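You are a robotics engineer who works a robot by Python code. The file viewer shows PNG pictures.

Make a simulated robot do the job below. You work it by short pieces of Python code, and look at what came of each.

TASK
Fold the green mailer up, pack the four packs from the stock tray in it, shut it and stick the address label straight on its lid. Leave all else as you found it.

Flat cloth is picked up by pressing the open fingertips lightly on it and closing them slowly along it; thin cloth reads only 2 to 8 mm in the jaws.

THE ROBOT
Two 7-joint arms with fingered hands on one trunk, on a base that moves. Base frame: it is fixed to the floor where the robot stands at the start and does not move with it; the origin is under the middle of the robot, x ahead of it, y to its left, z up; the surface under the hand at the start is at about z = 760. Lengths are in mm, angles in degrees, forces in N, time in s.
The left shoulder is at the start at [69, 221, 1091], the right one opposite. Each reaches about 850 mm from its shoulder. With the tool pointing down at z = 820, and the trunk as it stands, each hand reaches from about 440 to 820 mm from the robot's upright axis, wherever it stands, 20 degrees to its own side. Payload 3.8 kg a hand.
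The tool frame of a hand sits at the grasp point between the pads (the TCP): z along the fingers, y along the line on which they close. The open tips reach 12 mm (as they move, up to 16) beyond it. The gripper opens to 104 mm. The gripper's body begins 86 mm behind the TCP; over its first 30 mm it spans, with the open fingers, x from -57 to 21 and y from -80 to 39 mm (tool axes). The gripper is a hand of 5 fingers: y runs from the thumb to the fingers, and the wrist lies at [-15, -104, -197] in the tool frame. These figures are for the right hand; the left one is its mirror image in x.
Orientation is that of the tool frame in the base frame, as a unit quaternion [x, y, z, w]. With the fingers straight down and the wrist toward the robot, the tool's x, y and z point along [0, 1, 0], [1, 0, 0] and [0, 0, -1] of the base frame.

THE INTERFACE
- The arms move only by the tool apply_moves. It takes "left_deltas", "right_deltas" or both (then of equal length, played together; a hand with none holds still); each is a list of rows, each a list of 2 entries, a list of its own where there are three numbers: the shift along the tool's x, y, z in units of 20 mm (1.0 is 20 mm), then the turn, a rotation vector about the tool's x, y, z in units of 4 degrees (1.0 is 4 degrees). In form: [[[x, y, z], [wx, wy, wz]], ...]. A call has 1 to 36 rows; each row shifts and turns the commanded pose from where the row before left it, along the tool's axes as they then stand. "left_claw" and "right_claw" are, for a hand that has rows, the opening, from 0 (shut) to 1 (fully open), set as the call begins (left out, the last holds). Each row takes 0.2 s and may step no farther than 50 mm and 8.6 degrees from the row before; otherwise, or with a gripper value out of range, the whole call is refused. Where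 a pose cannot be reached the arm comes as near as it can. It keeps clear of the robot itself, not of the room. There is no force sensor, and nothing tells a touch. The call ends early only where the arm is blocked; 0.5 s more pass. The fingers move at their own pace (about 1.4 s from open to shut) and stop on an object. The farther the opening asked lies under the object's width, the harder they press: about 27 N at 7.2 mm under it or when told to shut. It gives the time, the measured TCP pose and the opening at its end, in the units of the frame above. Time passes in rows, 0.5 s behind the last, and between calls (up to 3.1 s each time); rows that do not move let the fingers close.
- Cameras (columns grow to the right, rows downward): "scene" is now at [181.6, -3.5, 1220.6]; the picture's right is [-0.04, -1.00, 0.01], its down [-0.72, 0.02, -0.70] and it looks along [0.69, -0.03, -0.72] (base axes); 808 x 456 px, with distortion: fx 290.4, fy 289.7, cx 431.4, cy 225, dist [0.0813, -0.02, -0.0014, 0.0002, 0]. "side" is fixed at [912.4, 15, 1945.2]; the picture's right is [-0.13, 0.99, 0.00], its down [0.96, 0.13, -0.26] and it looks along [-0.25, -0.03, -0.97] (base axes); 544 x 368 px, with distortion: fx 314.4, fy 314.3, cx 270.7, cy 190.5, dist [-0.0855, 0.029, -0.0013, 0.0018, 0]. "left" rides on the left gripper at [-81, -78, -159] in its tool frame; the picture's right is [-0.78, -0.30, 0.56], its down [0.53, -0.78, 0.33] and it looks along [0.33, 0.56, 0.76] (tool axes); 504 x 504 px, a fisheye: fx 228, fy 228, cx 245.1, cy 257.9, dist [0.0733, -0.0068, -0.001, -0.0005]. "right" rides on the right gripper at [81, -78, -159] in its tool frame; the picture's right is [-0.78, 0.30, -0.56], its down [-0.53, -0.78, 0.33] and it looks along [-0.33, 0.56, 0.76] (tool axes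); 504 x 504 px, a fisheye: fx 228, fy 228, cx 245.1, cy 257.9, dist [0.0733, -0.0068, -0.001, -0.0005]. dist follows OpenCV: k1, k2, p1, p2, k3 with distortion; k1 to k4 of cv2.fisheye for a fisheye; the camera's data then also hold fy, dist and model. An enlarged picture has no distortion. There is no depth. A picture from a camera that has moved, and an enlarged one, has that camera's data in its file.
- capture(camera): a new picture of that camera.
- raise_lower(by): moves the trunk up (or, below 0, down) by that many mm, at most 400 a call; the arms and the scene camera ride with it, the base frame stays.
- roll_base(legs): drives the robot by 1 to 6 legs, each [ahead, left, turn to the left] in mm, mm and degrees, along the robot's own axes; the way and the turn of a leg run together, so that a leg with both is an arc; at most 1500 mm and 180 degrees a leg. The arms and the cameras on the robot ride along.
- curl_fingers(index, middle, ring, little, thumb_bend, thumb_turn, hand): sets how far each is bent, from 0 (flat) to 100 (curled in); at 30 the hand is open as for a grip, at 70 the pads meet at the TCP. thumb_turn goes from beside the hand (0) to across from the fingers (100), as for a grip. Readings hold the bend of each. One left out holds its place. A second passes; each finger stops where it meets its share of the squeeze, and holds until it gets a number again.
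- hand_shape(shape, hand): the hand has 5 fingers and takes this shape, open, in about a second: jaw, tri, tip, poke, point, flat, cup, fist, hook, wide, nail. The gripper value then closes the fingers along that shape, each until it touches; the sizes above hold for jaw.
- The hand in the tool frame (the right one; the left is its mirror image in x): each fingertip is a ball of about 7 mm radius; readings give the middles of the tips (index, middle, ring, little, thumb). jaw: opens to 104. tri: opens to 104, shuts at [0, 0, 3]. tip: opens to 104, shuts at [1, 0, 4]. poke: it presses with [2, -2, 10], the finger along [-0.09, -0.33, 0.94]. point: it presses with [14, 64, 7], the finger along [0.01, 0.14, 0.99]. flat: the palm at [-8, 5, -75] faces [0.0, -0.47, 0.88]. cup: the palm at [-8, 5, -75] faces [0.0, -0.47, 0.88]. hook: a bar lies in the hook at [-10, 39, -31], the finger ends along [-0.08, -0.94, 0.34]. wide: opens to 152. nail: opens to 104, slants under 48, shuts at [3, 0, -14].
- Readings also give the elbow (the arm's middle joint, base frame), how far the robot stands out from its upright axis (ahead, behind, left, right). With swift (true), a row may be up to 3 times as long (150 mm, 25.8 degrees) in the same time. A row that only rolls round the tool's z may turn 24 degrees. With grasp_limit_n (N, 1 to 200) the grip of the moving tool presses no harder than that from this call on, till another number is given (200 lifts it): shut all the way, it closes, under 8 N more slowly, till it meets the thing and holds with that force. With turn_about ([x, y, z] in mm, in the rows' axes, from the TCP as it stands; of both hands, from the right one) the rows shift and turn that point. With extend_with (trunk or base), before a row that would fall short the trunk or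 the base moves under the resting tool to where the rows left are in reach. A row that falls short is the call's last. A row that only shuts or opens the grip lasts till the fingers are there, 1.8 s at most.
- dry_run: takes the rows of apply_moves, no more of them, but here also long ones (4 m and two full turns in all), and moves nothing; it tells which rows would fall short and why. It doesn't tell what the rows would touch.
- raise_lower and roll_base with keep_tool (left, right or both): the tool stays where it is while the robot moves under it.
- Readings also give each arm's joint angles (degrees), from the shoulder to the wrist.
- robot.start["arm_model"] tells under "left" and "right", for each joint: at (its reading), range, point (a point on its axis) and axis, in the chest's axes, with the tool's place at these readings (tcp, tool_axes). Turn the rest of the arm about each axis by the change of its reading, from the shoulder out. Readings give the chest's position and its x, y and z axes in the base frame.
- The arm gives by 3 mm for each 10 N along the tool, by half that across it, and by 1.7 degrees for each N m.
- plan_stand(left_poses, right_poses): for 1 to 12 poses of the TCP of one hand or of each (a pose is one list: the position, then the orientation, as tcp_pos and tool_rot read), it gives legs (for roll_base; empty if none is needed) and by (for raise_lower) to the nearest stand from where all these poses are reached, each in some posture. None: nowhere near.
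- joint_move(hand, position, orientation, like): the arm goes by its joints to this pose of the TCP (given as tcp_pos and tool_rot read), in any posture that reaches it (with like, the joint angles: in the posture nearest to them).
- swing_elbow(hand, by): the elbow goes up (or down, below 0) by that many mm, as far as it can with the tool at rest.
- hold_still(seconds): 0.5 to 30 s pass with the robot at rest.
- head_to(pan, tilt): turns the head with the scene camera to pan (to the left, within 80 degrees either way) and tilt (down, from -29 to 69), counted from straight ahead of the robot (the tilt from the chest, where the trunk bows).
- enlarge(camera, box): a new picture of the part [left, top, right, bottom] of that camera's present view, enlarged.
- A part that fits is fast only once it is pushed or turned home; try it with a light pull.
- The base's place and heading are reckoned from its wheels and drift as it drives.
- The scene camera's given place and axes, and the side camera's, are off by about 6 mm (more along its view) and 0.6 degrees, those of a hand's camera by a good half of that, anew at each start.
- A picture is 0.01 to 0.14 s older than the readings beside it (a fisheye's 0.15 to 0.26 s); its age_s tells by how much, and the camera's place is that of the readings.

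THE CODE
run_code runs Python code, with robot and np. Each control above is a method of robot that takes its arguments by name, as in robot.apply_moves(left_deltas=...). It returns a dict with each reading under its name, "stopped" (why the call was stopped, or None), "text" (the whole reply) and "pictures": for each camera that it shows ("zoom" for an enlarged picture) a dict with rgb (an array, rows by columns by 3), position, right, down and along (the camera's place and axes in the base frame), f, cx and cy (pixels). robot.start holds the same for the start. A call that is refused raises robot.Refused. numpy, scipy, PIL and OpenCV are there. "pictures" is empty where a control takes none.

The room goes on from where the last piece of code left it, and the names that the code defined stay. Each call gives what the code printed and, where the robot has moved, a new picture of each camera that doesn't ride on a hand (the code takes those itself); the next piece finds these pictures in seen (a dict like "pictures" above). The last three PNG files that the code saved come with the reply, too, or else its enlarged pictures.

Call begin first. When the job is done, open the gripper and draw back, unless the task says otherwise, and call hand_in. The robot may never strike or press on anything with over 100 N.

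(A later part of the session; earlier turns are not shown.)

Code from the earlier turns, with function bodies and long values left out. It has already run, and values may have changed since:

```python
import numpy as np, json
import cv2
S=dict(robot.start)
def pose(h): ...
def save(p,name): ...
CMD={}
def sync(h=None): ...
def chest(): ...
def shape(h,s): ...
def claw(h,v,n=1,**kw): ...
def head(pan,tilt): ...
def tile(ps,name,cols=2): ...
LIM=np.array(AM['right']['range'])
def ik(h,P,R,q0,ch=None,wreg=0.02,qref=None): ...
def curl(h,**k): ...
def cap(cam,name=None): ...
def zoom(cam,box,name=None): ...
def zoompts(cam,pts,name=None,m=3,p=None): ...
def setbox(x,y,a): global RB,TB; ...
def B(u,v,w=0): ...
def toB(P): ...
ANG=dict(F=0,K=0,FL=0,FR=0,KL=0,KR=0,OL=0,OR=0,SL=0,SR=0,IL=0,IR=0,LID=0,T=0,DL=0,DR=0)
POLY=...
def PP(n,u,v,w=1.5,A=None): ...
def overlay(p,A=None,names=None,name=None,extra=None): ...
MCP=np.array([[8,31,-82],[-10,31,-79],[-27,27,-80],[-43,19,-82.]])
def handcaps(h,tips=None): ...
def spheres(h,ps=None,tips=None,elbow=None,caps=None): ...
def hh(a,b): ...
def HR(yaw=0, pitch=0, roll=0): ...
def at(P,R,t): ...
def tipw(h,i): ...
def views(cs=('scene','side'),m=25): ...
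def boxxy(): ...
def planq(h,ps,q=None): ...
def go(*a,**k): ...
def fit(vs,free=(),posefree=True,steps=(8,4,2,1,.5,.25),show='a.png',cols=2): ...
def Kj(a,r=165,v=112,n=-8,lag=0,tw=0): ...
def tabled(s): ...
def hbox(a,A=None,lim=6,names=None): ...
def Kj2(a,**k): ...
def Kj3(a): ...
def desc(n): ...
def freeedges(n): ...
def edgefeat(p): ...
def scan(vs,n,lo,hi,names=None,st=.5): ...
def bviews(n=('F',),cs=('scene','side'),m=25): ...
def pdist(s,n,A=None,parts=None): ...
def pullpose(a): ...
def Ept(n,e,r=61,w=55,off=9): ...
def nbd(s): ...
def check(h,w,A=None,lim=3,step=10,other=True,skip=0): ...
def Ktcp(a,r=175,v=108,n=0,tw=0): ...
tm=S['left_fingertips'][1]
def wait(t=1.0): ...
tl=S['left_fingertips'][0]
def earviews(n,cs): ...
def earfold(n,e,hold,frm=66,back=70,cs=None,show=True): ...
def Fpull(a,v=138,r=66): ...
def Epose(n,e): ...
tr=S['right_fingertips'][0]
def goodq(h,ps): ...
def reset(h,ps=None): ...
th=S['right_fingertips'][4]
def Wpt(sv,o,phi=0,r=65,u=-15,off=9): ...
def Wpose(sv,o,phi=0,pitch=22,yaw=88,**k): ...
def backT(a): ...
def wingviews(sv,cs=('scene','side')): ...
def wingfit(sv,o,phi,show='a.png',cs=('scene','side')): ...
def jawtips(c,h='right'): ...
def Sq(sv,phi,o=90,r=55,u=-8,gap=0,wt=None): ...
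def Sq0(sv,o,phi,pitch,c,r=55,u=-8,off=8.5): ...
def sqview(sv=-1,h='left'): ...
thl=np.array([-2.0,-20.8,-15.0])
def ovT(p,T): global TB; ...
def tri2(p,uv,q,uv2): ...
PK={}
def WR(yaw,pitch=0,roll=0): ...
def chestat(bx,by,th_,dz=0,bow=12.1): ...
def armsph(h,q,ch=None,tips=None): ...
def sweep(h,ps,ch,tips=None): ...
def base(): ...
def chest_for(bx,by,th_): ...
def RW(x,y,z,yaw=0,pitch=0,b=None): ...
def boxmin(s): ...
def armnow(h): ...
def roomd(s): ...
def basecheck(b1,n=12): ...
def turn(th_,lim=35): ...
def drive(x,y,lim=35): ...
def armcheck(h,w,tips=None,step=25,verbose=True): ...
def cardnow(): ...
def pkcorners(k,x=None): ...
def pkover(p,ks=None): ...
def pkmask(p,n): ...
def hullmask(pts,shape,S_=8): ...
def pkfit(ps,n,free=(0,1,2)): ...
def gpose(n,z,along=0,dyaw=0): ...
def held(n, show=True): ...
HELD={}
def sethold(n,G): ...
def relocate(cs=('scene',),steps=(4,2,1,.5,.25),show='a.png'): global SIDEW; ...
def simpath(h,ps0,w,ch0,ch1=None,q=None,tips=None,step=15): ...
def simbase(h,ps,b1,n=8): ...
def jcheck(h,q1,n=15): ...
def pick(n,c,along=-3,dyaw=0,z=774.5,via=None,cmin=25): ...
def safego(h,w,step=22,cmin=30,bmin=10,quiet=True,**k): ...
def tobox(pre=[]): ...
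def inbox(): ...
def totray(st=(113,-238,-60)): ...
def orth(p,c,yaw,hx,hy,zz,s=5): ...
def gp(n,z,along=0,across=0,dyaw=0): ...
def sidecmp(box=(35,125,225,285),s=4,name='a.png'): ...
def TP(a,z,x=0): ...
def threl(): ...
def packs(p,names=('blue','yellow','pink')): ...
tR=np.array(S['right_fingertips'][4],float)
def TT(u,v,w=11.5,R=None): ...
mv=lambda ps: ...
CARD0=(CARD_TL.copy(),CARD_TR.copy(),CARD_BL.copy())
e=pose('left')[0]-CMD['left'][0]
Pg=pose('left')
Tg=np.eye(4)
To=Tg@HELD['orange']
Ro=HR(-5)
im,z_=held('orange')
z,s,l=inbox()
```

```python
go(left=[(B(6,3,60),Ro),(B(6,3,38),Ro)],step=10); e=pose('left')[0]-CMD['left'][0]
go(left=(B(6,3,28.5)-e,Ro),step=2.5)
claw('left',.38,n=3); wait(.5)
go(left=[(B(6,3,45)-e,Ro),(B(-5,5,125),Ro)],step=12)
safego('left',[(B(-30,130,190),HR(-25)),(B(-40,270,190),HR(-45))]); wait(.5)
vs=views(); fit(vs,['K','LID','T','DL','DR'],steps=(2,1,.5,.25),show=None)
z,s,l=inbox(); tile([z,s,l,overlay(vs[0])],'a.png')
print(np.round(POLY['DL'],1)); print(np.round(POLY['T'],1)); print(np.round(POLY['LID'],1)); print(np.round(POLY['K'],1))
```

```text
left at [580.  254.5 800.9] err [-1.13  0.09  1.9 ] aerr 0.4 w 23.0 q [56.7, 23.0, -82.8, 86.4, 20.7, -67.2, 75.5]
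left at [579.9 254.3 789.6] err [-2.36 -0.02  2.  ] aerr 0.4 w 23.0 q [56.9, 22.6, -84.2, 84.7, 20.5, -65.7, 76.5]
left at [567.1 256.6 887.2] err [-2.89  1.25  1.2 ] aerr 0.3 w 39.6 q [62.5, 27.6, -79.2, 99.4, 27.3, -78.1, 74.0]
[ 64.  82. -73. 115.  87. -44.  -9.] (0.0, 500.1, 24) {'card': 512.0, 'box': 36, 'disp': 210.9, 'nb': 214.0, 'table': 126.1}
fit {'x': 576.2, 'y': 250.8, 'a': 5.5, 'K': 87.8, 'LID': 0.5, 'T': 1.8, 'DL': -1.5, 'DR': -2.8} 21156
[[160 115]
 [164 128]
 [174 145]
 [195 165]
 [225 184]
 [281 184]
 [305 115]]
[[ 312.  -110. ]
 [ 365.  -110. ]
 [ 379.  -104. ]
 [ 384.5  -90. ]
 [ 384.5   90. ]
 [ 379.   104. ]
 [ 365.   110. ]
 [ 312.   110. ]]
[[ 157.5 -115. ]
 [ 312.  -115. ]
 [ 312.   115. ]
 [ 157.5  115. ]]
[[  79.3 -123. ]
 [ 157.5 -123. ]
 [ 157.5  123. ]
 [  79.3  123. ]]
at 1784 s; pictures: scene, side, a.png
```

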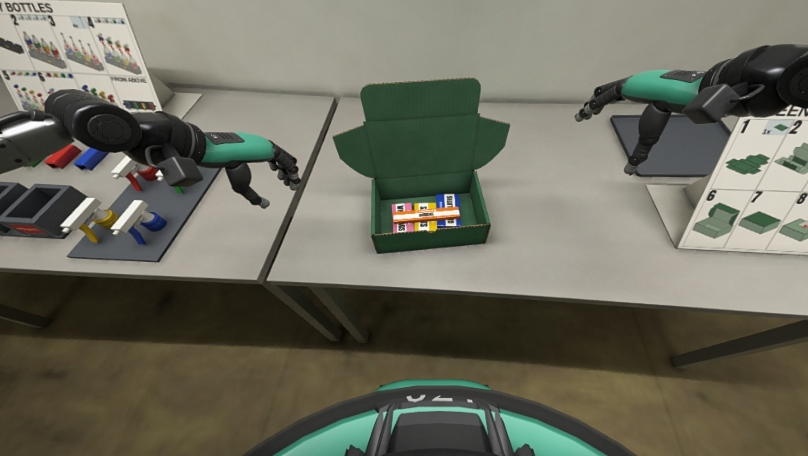

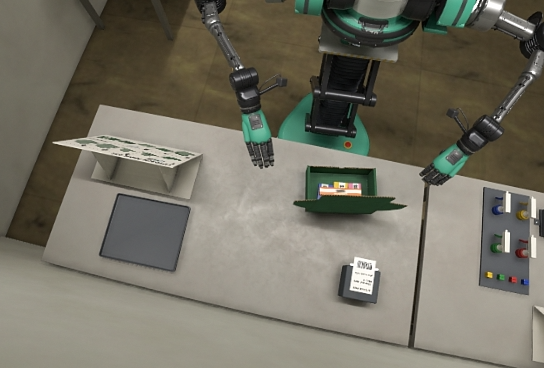

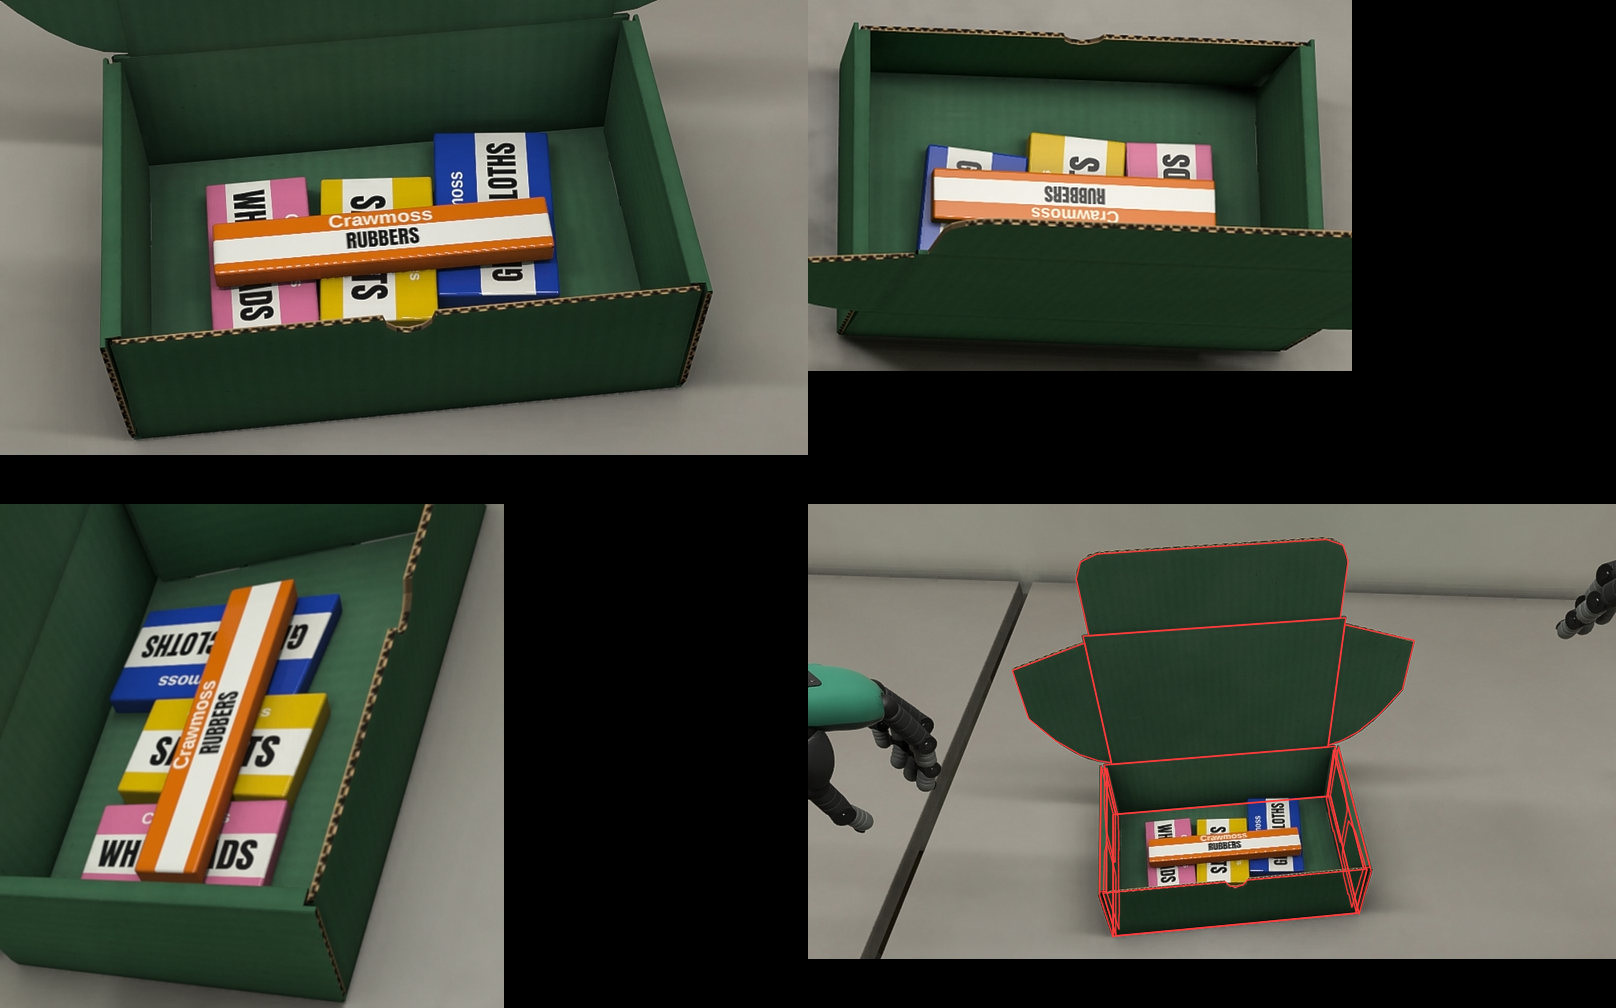

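```python
import inspect
a=cap('scene'); b=cap('side'); c=cap('left'); d=cap('right')
save(a,'a.png'); tile([b,c,d],'b.png',cols=3)
print(tl,tr,th,thl,tR,tm)
for k in S:
    if 'finger' in k or 'bend' in k or 'elbow' in k or 'joint' in k: print(k,S[k])
```

```text
[-14.7, 62.9, -0.3] [13.3, 63.5, 0.2] [2.5, -21.2, -14.7] [ -2.  -20.8 -15. ] [  0.  -60.5   0.8] [10.3, 17.6, 3.5]
left_bend [55.0, 55.0, 55.0, 55.0, 55.0, 100.0]
left_fingertips [[-6.1, 26.5, 3.1], [10.8, 27.0, 3.3], [28.8, 28.9, -0.3], [43.6, 27.9, -11.8], [0.1, -28.2, 2.7]]
left_joint angles [61.2, 82.3, -70.3, 115.0, 86.6, -43.8, -8.7]
left_elbow [150.3, 748.6, 1207.8]
right_bend [31.0, 30.0, 31.0, 31.0, 35.0, 97.0]
right_fingertips [[6.0, 59.3, 2.1], [-11.0, 58.7, 4.2], [-27.2, 59.2, 0.1], [-43.3, 55.1, -19.8], [0.0, -58.9, 0.9]]
right_joint angles [40.5, 82.2, -38.9, 119.6, 74.2, -45.8, 13.3]
right_elbow [133.7, -269.0, 1202.5]
right joints allow a turn about the tool's z of [150.0, -180.0]
left joints allow a turn about the tool's z of [170.0, -160.0]
at 1786 s; pictures: a.png, b.png
```

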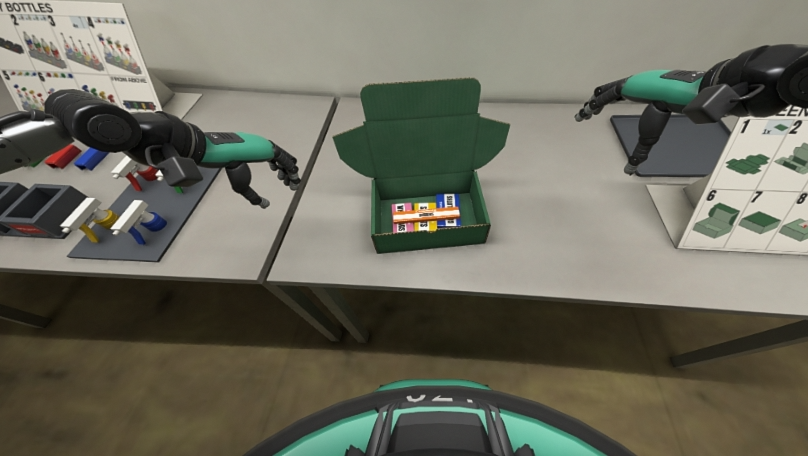

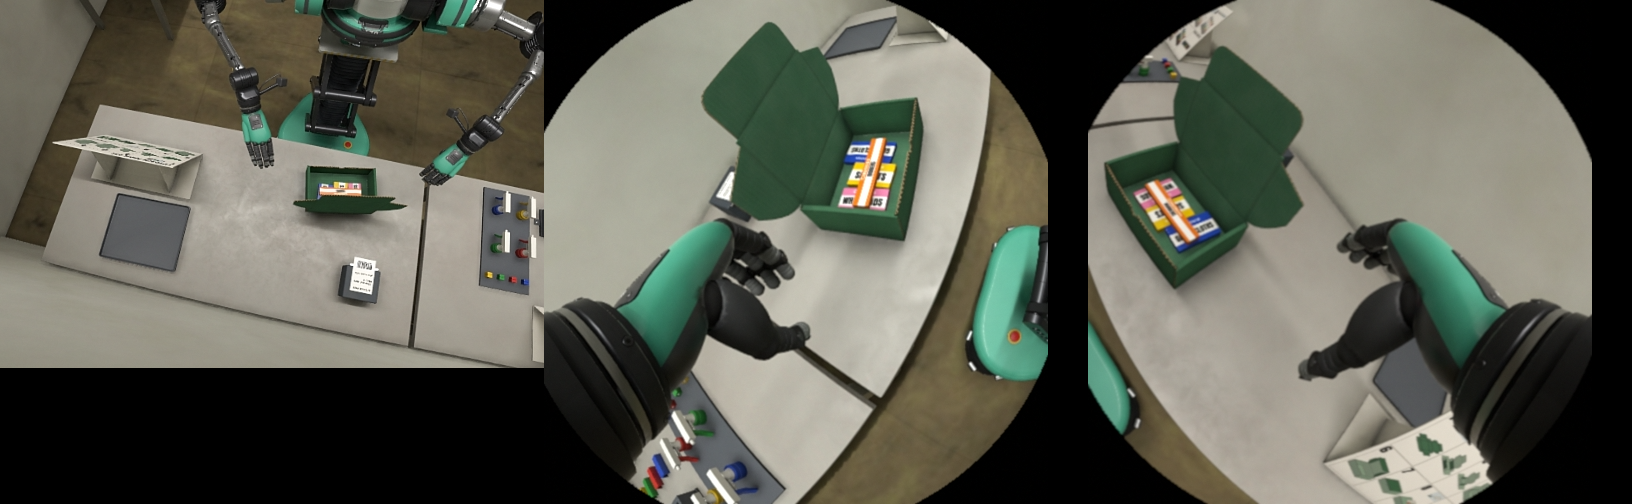

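```python
head(-45,35)
p=cap('scene','a.png')
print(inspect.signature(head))
```

```text
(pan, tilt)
at 1790 s; pictures: scene, side, a.png
```

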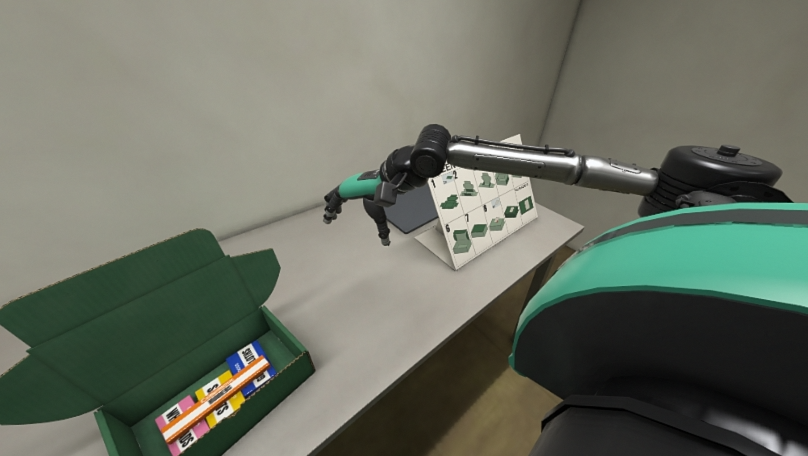

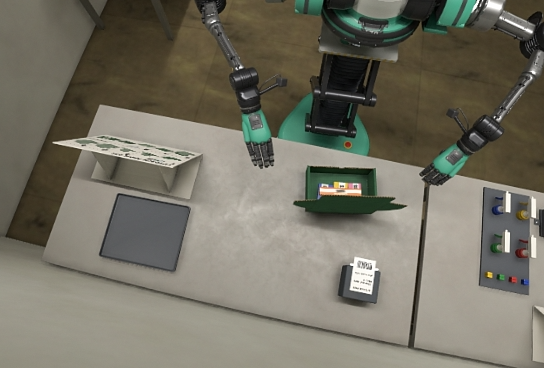

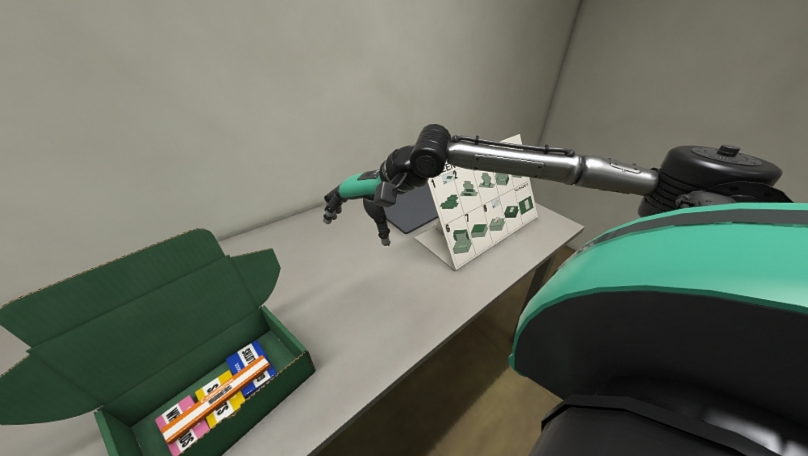

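```python
p=zoom('scene',[440,180,545,270],'a.png')
head(0,52)
import glob; print(glob.glob('*.png'))
```

```text
['t.png', 'a.png', 'c.png', 's.png', 'z.png', 'b.png']
at 1794 s; pictures: scene, side, a.png
```

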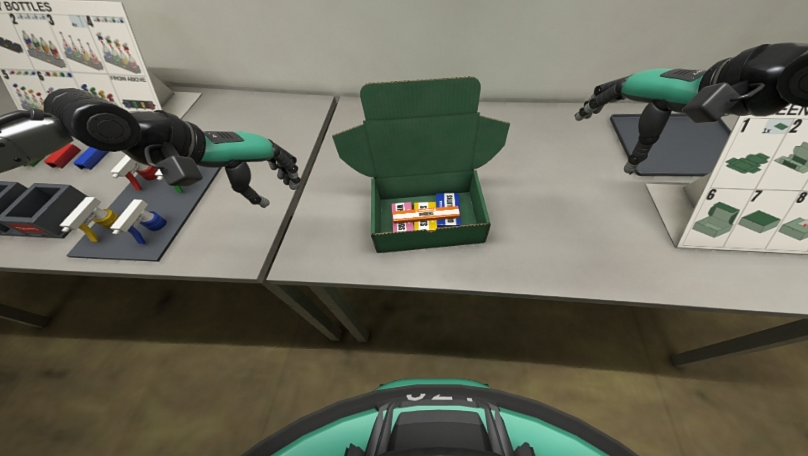

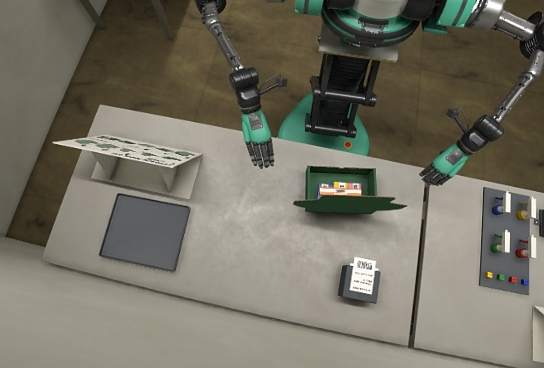

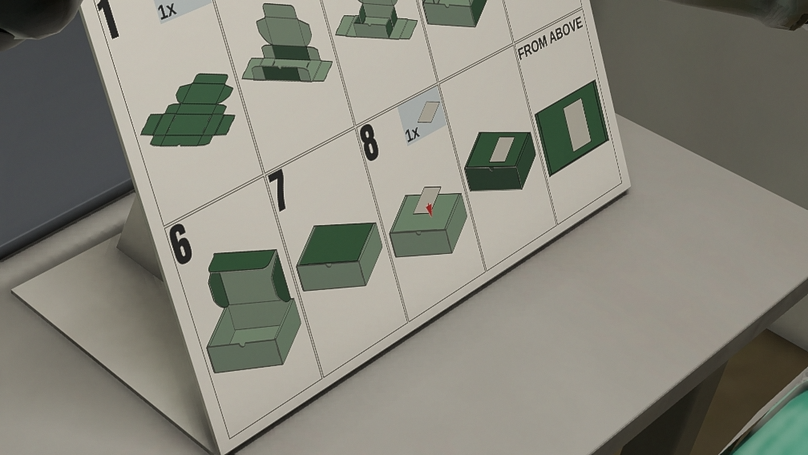

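```python
shape('left','point'); shape('right','tip'); claw('right',0.25,3); wait(2)
print(S['left_fingertips'],S['right_fingertips'])
print(LIM,MCP)
```

```text
[[-12.8, 59.4, 3.2], [9.9, -7.3, -57.2], [24.9, -9.4, -63.1], [37.6, -10.1, -67.3], [-17.7, 30.4, -27.1]] [[0.3, 20.1, 4.3], [-9.4, -3.8, -47.7], [-25.7, -7.0, -54.7], [-36.5, -8.0, -62.7], [0.2, -21.7, 3.1]]
[[ -66.  170.]
 [ -23.  147.]
 [-147.  147.]
 [   2.  144.]
 [-164.  164.]
 [-115.  115.]
 [-172.  172.]] [[  8.  31. -82.]
 [-10.  31. -79.]
 [-27.  27. -80.]
 [-43.  19. -82.]]
at 1803 s; pictures: scene, side
```

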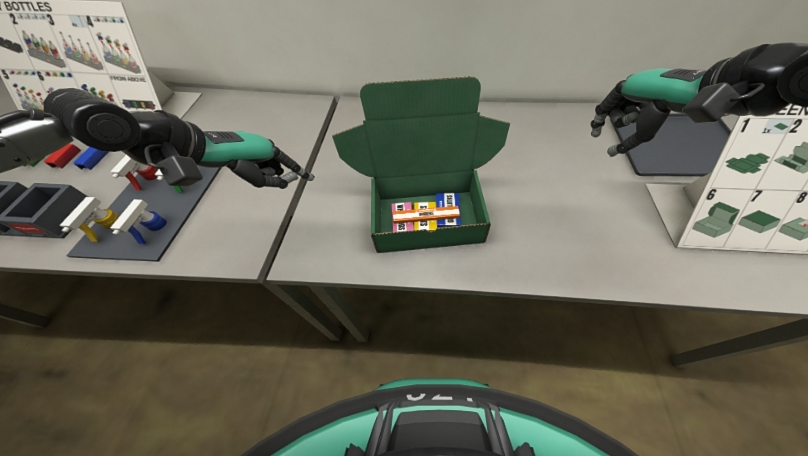

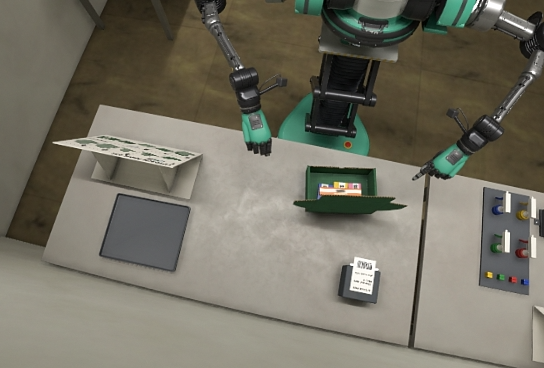

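```python
wait(1.5)
print(S['left_fingertips'],S['left_bend'],S['right_fingertips'],S['right_bend'])
z,s,l=inbox()
c=B(0,0,0)
ims=[orth(p,c,boxxy()[2],85,130,761+29,3) for p in (z,s,l)]
for im in ims:
    for u in range(-80,81,20):
        for v in range(-120,121,20): cv2.circle(im,(int((130-v)*3),int((85-u)*3)),2 if (u or v) else 4,(0,255,255),-1)
tile(ims,'a.png',2)
p,R=pose('left')
zz=zoompts('scene',[p+R@np.array(t) for t in ([0,70,10],[0,-60,-130],[0,50,-100],[0,-40,0])],m=8); save(zz,'b.png')
```

```text
[[-12.8, 59.4, 3.2], [9.9, -7.3, -57.2], [24.9, -9.4, -63.1], [37.6, -10.1, -67.3], [-17.7, 30.4, -27.1]] [29.0, 100.0, 100.0, 100.0, 99.0, 87.0] [[0.3, 20.1, 4.3], [-9.4, -3.8, -47.7], [-25.7, -7.0, -54.7], [-36.5, -8.0, -62.7], [0.2, -21.7, 3.1]] [59.0, 93.0, 95.0, 96.0, 60.0, 100.0]
at 1804 s; pictures: scene, side, a.png, b.png
```

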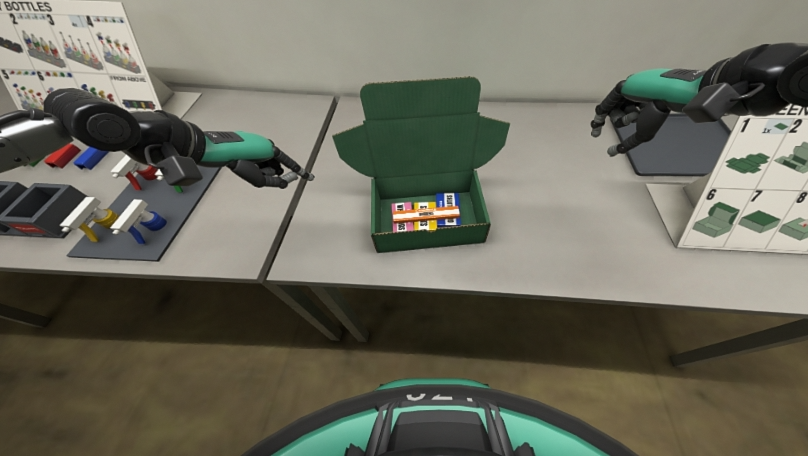

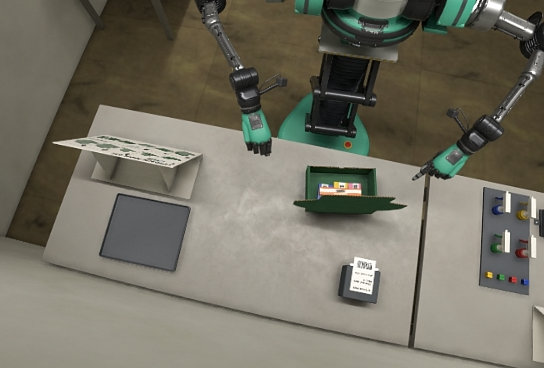

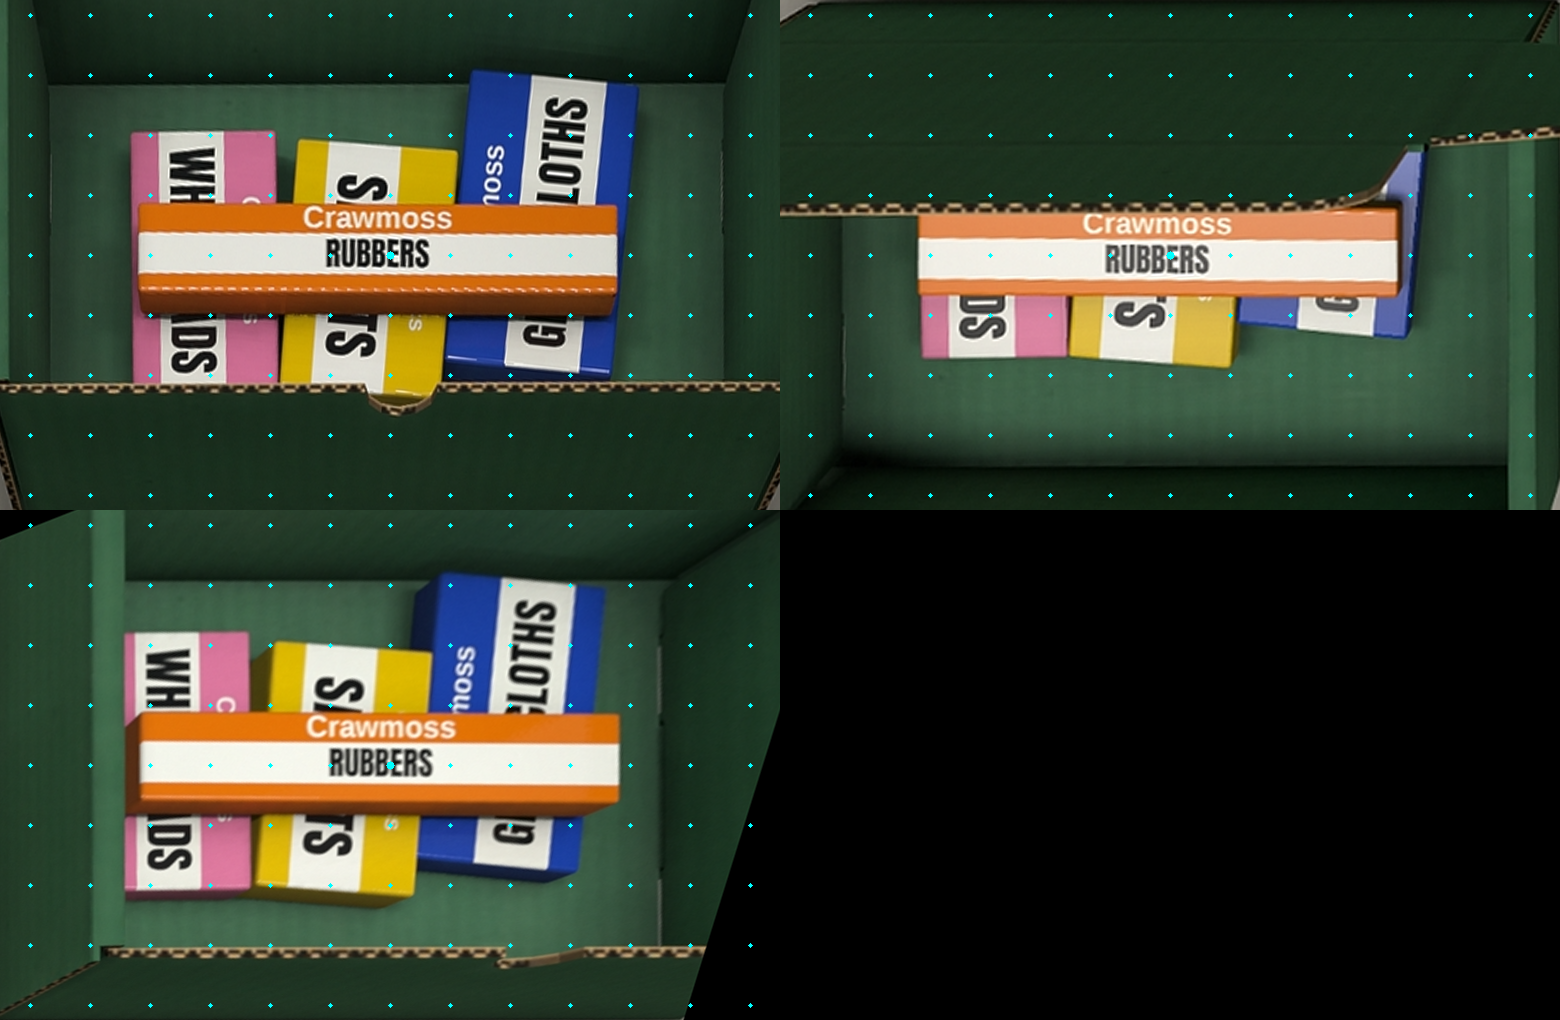

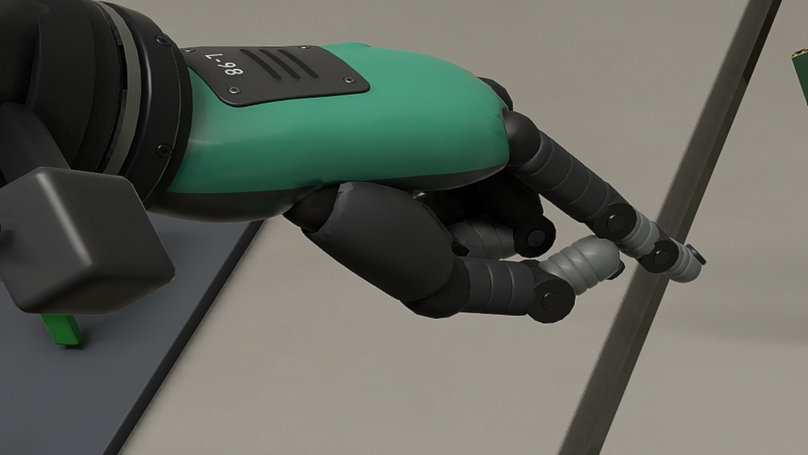

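```python
curl('left',index=30,thumb_bend=50,thumb_turn=100); wait(2)
print(S['left_fingertips'],S['left_bend'])
tipsL=np.array(S['left_fingertips']); tipsR=np.array(S['right_fingertips'])
def DA(n,d,defl=12):
    A=dict(ANG); A[n]=d; A['LID']=LID0+defl*np.cos(np.radians(min(d,110)))*np.clip((d-D0[n])/15,0,1); return A
LID0=0.5; D0={'DL':-1.5,'DR':-2.8}
def Dpt(n,d,a=68,b=58,off=7.2,defl=12):
    sv=1 if n=='DL' else -1
    return PP(n,157.5+a,sv*(115+b),-off,DA(n,d,defl))
capsL=handcaps('left',tipsL); capsR=handcaps('right',tipsR)
def hold_pose(h,yaw,v,roll=0,w=29): 
    return (B(2.5,v,w+10.8),HR(yaw,0,roll))
for yawR,vR in[(60,-10),(75,-10),(90,-10),(90,-30),(75,-30)]:
    ps=hold_pose('right',yawR,vR); q,e1,e2=ik('right',ps[0],ps[1],S['right_joint angles'],wreg=.05)
    s=armsph('right',q,tips=tipsR); print(yawR,vR,np.round(q),round(e1,1),roomd(s),hbox(s,DA('DL',15),lim=25),'|',hbox(s,DA('DL',125),lim=25))
```

```text
[[-5.7, 53.4, 4.4], [9.9, -7.3, -57.2], [24.9, -9.4, -63.1], [37.6, -10.1, -67.3], [-0.4, -34.7, 3.9]] [33.0, 100.0, 100.0, 100.0, 46.0, 100.0]
60 -10 [ 51.  22. -65.  72.  69. -50. -30.] 0.1 {'card': 333.0, 'box': 23, 'disp': 190.6, 'nb': 463.9, 'table': 29.3} LID:palm 14, LID:lit0 15 | 
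75 -10 [ 52.  17. -61.  63.  78. -58. -53.] 0.1 {'card': 342.0, 'box': 21, 'disp': 187.2, 'nb': 463.5, 'table': 29.4} LID:palm 12, LID:lit0 16, LID:wrist 22, T:wrist 22, T:fore 24 | LID:palm 24
90 -10 [ 55.  11. -58.  51.  83. -68. -73.] 0.2 {'card': 358.7, 'box': 23, 'disp': 187.0, 'nb': 463.6, 'table': 29.4} LID:wrist -2, LID:fore -0, LID:palm 13, T:wrist -4, T:fore -2, DR:wrist 0, DR:fore 2 | 
90 -30 [ 54.  13. -57.  53.  83. -69. -75.] 0.2 {'card': 351.4, 'box': 23, 'disp': 190.2, 'nb': 483.5, 'table': 29.4} LID:wrist 1, LID:fore 4, LID:palm 13, T:wrist 3, T:fore 5, DR:wrist 1, DR:fore 5 | 
75 -30 [ 52.  20. -60.  64.  79. -59. -55.] 0.1 {'card': 336.8, 'box': 21, 'disp': 191.6, 'nb': 483.4, 'table': 29.4} LID:palm 12, LID:lit0 16, LID:wrist 22, T:wrist 24, DR:wrist 22 | LID:palm 24
at 1807 s; pictures: scene, side
```

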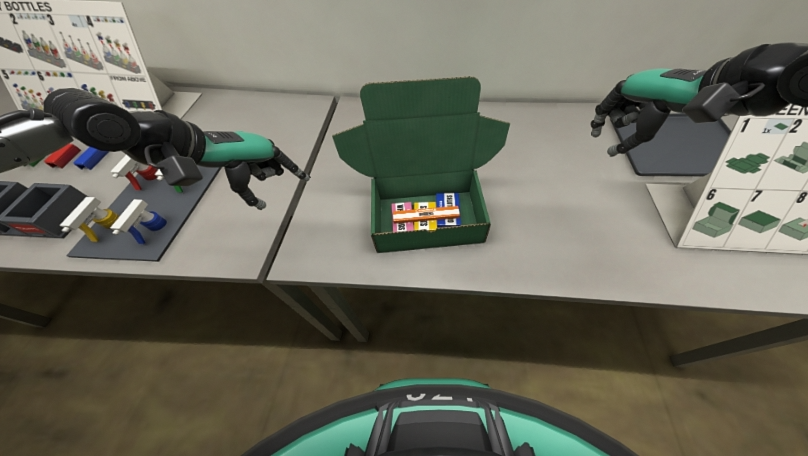

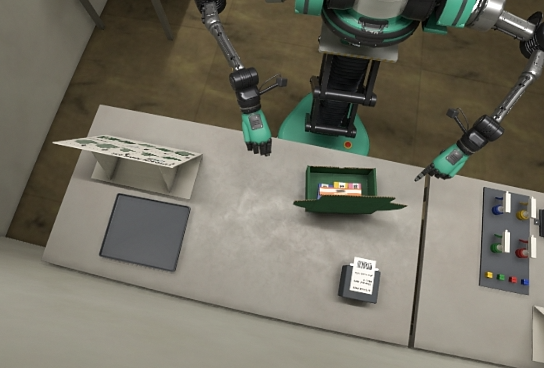

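```python
claw('right',0.04,3); wait(1); tipsR=np.array(S['right_fingertips']); print(tipsR); capsR=handcaps('right',tipsR)
psR=hold_pose('right',60,-12); qR,_,_=ik('right',psR[0],psR[1],S['right_joint angles'],wreg=.05); sR=armsph('right',qR,tips=tipsR)
def evalD(h,n,d,o,caps,tip,sO):
    R=HR(*o); ps=at(Dpt(n,d),R,tip); s=spheres(h,ps,caps=caps); A=DA(n,d)
    far=np.linalg.norm(s[1]-Dpt(n,d),axis=1)>14
    s2=([x for x,f in zip(s[0],far) if f],s[1][far],s[2][far])
    own=pdist(s2,n,A); oth=min(pdist(s,m,A) for m in POLY if m!=n)
    return round(own,1),round(oth),hh(s,sO)[0],ps
import itertools
for d in (-1.5,30,60,90,122):
    res=[]
    for o in itertools.product((-20,-35,-50,-65),(-15,0,15,30),(-30,-15,0,15)):
        own,oth,hd,ps=evalD('left','DL',d,o,capsL,tipsL[0],sR)
        if own>1.5 and oth>8 and hd>12: res.append((o,own,oth,hd))
    res.sort(key=lambda r:abs(r[0][1])+abs(r[0][2]))
    print(d,len(res),res[:14])
```

```text
[[  0.8   9.3   4.2]
 [ -9.4  -3.8 -47.7]
 [-25.7  -7.  -54.7]
 [-35.9  -8.3 -60.7]
 [ -0.2 -10.1   3.1]]
-1.5 8 [((-50, -15, -15), 1.9, 50, 161.3), ((-50, 0, -30), 1.9, 50, 161.3), ((-65, -15, -15), 2.5, 50, 161.3), ((-65, 0, -30), 4.1, 50, 161.3), ((-20, -15, -30), 1.6, 50, 161.3), ((-35, -15, -30), 3.5, 50, 161.3), ((-50, -15, -30), 5.2, 50, 161.3), ((-65, -15, -30), 6.4, 50, 161.3)]
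30 26 [((-20, 0, -15), 1.6, 50, 141.8), ((-35, 0, -15), 3.1, 50, 141.8), ((-50, 0, -15), 4.6, 50, 141.8), ((-65, 0, -15), 5.8, 50, 141.8), ((-65, 15, 0), 1.6, 50, 141.8), ((-20, -15, -15), 4.7, 50, 141.8), ((-20, 0, -30), 4.6, 50, 141.8), ((-35, -15, -15), 5.3, 50, 141.8), ((-35, 0, -30), 6.7, 50, 141.8), ((-50, -15, -15), 5.5, 50, 141.8), ((-50, 0, -30), 8.5, 50, 141.8), ((-50, 15, -15), 3.2, 50, 141.8), ((-65, -15, -15), 5.5, 49, 141.8), ((-65, 0, -30), 9.7, 50, 141.8)]
60 37 [((-65, 0, 0), 2.0, 50, 120.4), ((-20, 0, -15), 3.0, 50, 120.4), ((-35, 0, -15), 4.2, 50, 120.4), ((-50, 0, -15), 5.1, 50, 120.4), ((-50, 15, 0), 2.4, 50, 120.4), ((-65, 0, -15), 5.7, 50, 120.4), ((-65, 15, 0), 4.4, 50, 120.4), ((-20, -15, -15), 4.0, 50, 120.4), ((-20, 0, -30), 7.1, 50, 120.4), ((-20, 15, -15), 1.8, 50, 120.4), ((-35, -15, -15), 4.0, 48, 120.4), ((-35, 0, -30), 8.3, 50, 120.4), ((-35, 15, -15), 4.1, 50, 120.4), ((-50, -15, -15), 3.7, 44, 120.4)]
90 46 [((-50, 0, 0), 2.3, 50, 93.8), ((-65, 0, 0), 3.1, 50, 93.8), ((-20, 0, -15), 4.5, 50, 93.8), ((-20, 15, 0), 1.8, 47, 93.8), ((-35, 0, -15), 5.0, 50, 93.8), ((-35, 15, 0), 3.9, 50, 93.8), ((-50, 0, -15), 5.2, 50, 93.8), ((-50, 15, 0), 5.6, 50, 93.8), ((-65, 0, -15), 4.9, 48, 93.8), ((-65, 15, 0), 6.9, 50, 93.8), ((-20, -15, -15), 3.1, 48, 93.8), ((-20, 0, -30), 8.4, 50, 93.8), ((-20, 15, -15), 5.5, 44, 93.8), ((-20, 30, 0), 3.1, 29, 93.8)]
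122 51 [((-20, 0, 0), 3.3, 45, 67.2), ((-35, 0, 0), 4.0, 45, 67.2), ((-50, 0, 0), 4.5, 45, 67.2), ((-65, 0, 0), 4.6, 34, 67.2), ((-20, 0, -15), 6.1, 45, 67.2), ((-20, 15, 0), 6.6, 41, 67.2), ((-35, 0, -15), 5.8, 45, 67.2), ((-35, 0, 15), 2.3, 45, 67.2), ((-35, 15, 0), 7.9, 44, 67.2), ((-50, 0, -15), 5.1, 39, 67.2), ((-50, 0, 15), 3.8, 45, 67.2), ((-50, 15, 0), 8.6, 45, 67.2), ((-65, 0, -15), 4.0, 23, 67.2), ((-65, 0, 15), 5.1, 45, 67.2)]
at 1810 s; pictures: scene, side
```

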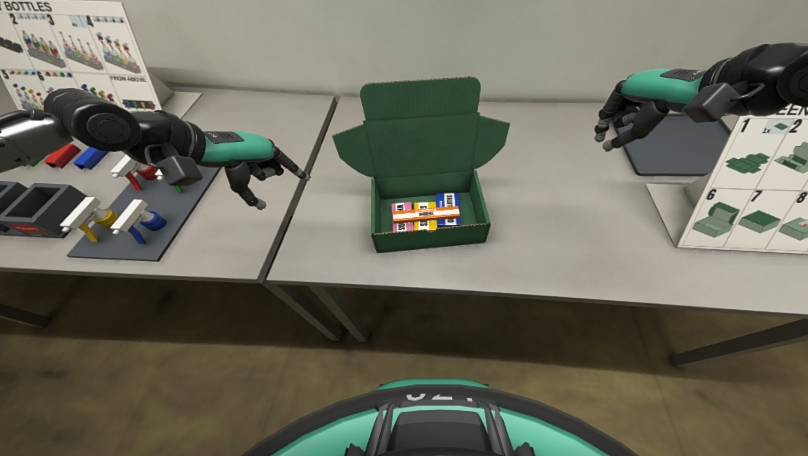

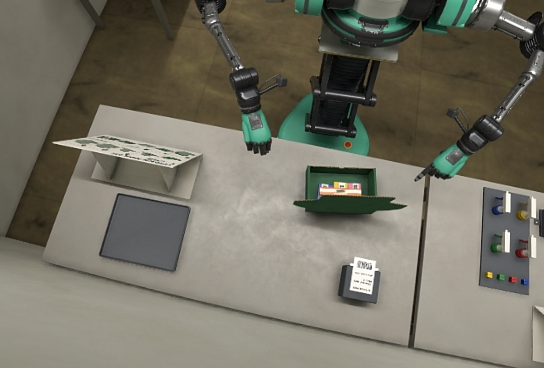

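```python
def Dori(n,d):
    sv=1 if n=='DL' else -1
    return HR(sv*np.interp(d,[0,60,122],[-50,-48,-42]),np.interp(d,[0,60,122],[-5,0,5]),sv*np.interp(d,[0,60,122],[-30,-20,-8]))
def Dpose(n,d,off=7.2,defl=12,a=68,b=58):
    return at(Dpt(n,d,off=off,defl=defl,a=a,b=b),Dori(n,d),(tipsL if n=='DL' else tipsR)[0])
q=None
for d in (-1.5,15,30,60,90,122):
    ps=Dpose('DL',d); q,el,e=planq('left',ps,q); s=armsph('left',q,tips=tipsL)
    print(d,np.round(toB(Dpt('DL',d))),np.round(q),round(e,1),roomd(s),hh(s,sR),hbox(s,DA('DL',d),lim=10))
pre=Dpose('DL',-1.5,off=25); pre0=(pre[0]+RB@np.array([0,60,20]),pre[1])
print(simpath('left',CMD['left'],[pre0,pre],chest())); check('left',[pre0,pre],lim=12)
print(toB(pose('left')[0]),toB(pre0[0]),toB(pose('right')[0]))
upR=(B(-15,-20,170),psR[1]); midR=(B(-30,-150,200),HR(45))
print(simpath('right',CMD['right'],[midR,upR,(B(2.5,-12,70),psR[1]),psR],chest())); check('right',[midR,upR,(B(2.5,-12,70),psR[1]),psR],lim=20)
```

```text
-1.5 [ 95. 173. 147.] [ 67.  37. -62.  45. 111. -77. -39.] 0.2 {'card': 746.4, 'box': 0, 'disp': 172.5, 'nb': 190.4, 'table': 141.1} (161.2, 'idx2', 'idx0') DL:idx2 -0, DL:idx1 3, DL:idx0 10
15 [ 64. 173. 146.] [ 61.  48. -62.  65. 110. -70. -32.] 0.0 {'card': 741.3, 'box': 6, 'disp': 198.5, 'nb': 194.1, 'table': 139.3} (149.4, 'idx2', 'idx0') DL:idx2 0, DL:idx1 7
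30 [ 51. 170. 144.] [ 58.  52. -62.  74. 109. -64. -29.] 0.0 {'card': 735.5, 'box': 19, 'disp': 208.9, 'nb': 199.7, 'table': 137.4} (141.8, 'idx2', 'idx0') DL:idx2 0, DL:idx1 7
60 [ 32. 152. 144.] [ 55.  58. -63.  88. 103. -54. -21.] 0.0 {'card': 714.8, 'box': 31, 'disp': 222.7, 'nb': 218.7, 'table': 135.7} (120.4, 'idx2', 'idx0') DL:idx2 0, DL:idx1 6
90 [ 26. 124. 149.] [ 55.  60. -65.  99.  89. -46.  -7.] 0.0 {'card': 686.6, 'box': 36, 'disp': 225.4, 'nb': 234.8, 'table': 137.9} (93.8, 'idx2', 'idx0') DL:idx2 0, DL:idx1 6
122 [ 36.  92. 153.] [ 54.  57. -65. 104.  70. -44.  10.] 0.0 {'card': 656.3, 'box': 36, 'disp': 214.7, 'nb': 246.0, 'table': 137.9} (67.2, 'idx2', 'idx0') DL:idx2 0, DL:idx1 6
(array([ 72.23,  30.44, -66.85,  30.82, 113.91, -79.16, -45.  ]), 0.3, 749.7, 17)
check left hands 465.9 room 157.0 ikerr 0.0
[-42.69 272.4  189.9 ] [ 85.67 278.82 171.74] [ -63.07 -283.61  269.5 ]
(array([ 50.  ,  21.61, -63.05,  72.08,  67.74, -51.03, -30.34]), 0.0, 268.8, 25)
check right hands 198.9 room 190.7 ikerr 0.0
at 1810 s; pictures: none, as the robot has not moved
```

```python
go(right=[midR,upR,(B(2.5,-12,70),psR[1])],step=22,quiet=True)
go(right=(B(2.5,-12,46),psR[1]),step=8)
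go(left=[pre0,pre],step=20)
print(toB(pose('right')[0]),toB(tipw('left',0)),toB(Dpt('DL',-1.5,off=25)))
vs=views(); 
tile([overlay(p,extra=[tipw('left',0),tipw('right',0)]) for p in vs]+[cap('left'),cap('right')],'a.png',2)
```

```text
right at [579.2 237.9 807. ] err [-0.64 -1.24  0.  ] aerr 0.1 w 3.4 q [49.6, 21.9, -61.6, 73.6, 66.7, -52.5, -29.7]
left at [639.3 479.2 911.7] err [-1.2   2.33 -1.04] aerr 0.5 w 76.3 q [72.0, 30.8, -66.9, 30.9, 114.4, -79.3, -45.1]
[  1.85 -13.19  46.3 ] [114.33 172.43 146.47] [112.38 172.29 146.77]
at 1818 s; pictures: scene, side, a.png
```

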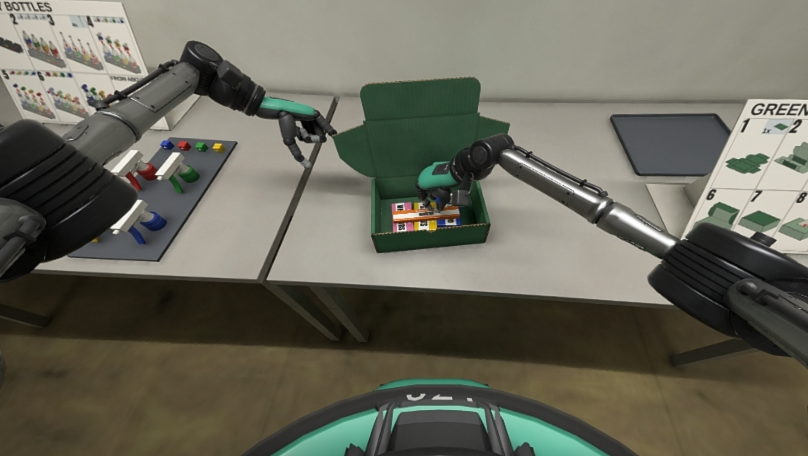

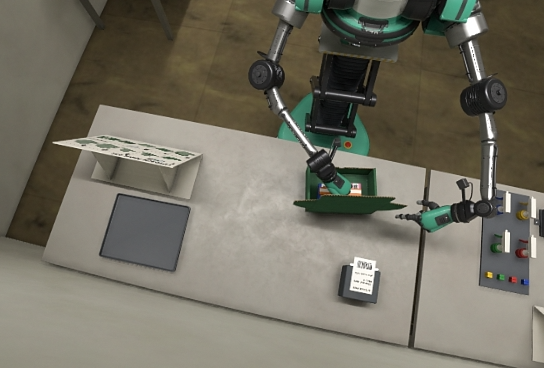

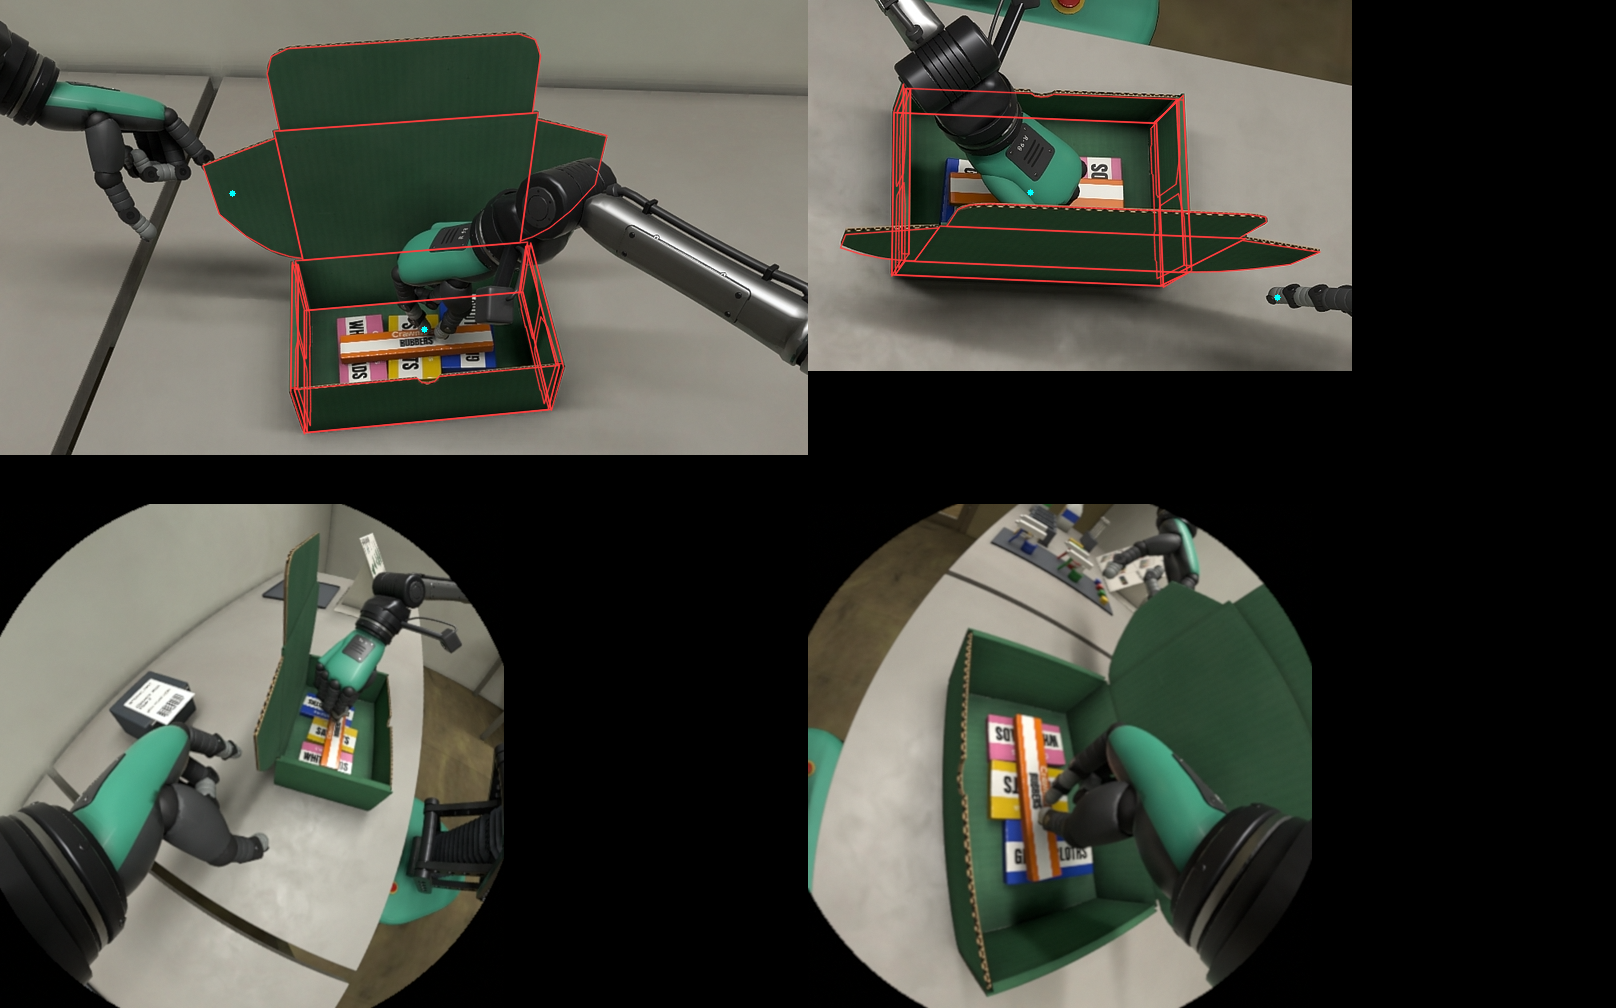

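```python
for w in (40,36,32):
    go(right=(B(3,-11,w),psR[1]),step=3,quiet=True); print(w,toB(pose('right')[0]),S['right_fingertips'][0],S['right_fingertips'][4])
go(left=[Dpose('DL',d) for d in (-1.5,4,10,15,22,30)],step=7)
print(toB(pose('right')[0]),toB(tipw('left',0)),S['left_fingertips'][0])
vs=views()+[cap('left'),cap('right')]
ANG['DL']=30; ANG['LID']=10
fit(vs[:2],free=('LID','DL'),steps=(4,2,1,.5),show=None)
tile([overlay(p,extra=[tipw('left',0),tipw('right',0)]) for p in vs],'a.png',2)
```

```text
40 [  3.63 -12.45  40.6 ] [0.8, 9.3, 4.2] [-0.2, -10.1, 3.1]
36 [  4.12 -11.5   39.7 ] [0.8, 9.3, 4.2] [-0.2, -10.1, 3.1]
32 [  2.54 -11.24  40.2 ] [0.7, 7.7, 4.3] [-0.2, -10.1, 3.1]
left at [574.5 468.8 907.6] err [-3.03  1.88 -0.72] aerr 0.7 w 80.6 q [62.6, 54.2, -68.9, 74.2, 113.5, -61.4, -29.8]
[  3.16 -11.    38.6 ] [ 53.4  166.96 144.25] [-6.0, 60.4, 2.5]
fit {'x': 575.2, 'y': 250.8, 'a': 5.4, 'LID': 10.0, 'DL': 26.0} 8460
at 1824 s; pictures: scene, side, a.png
```

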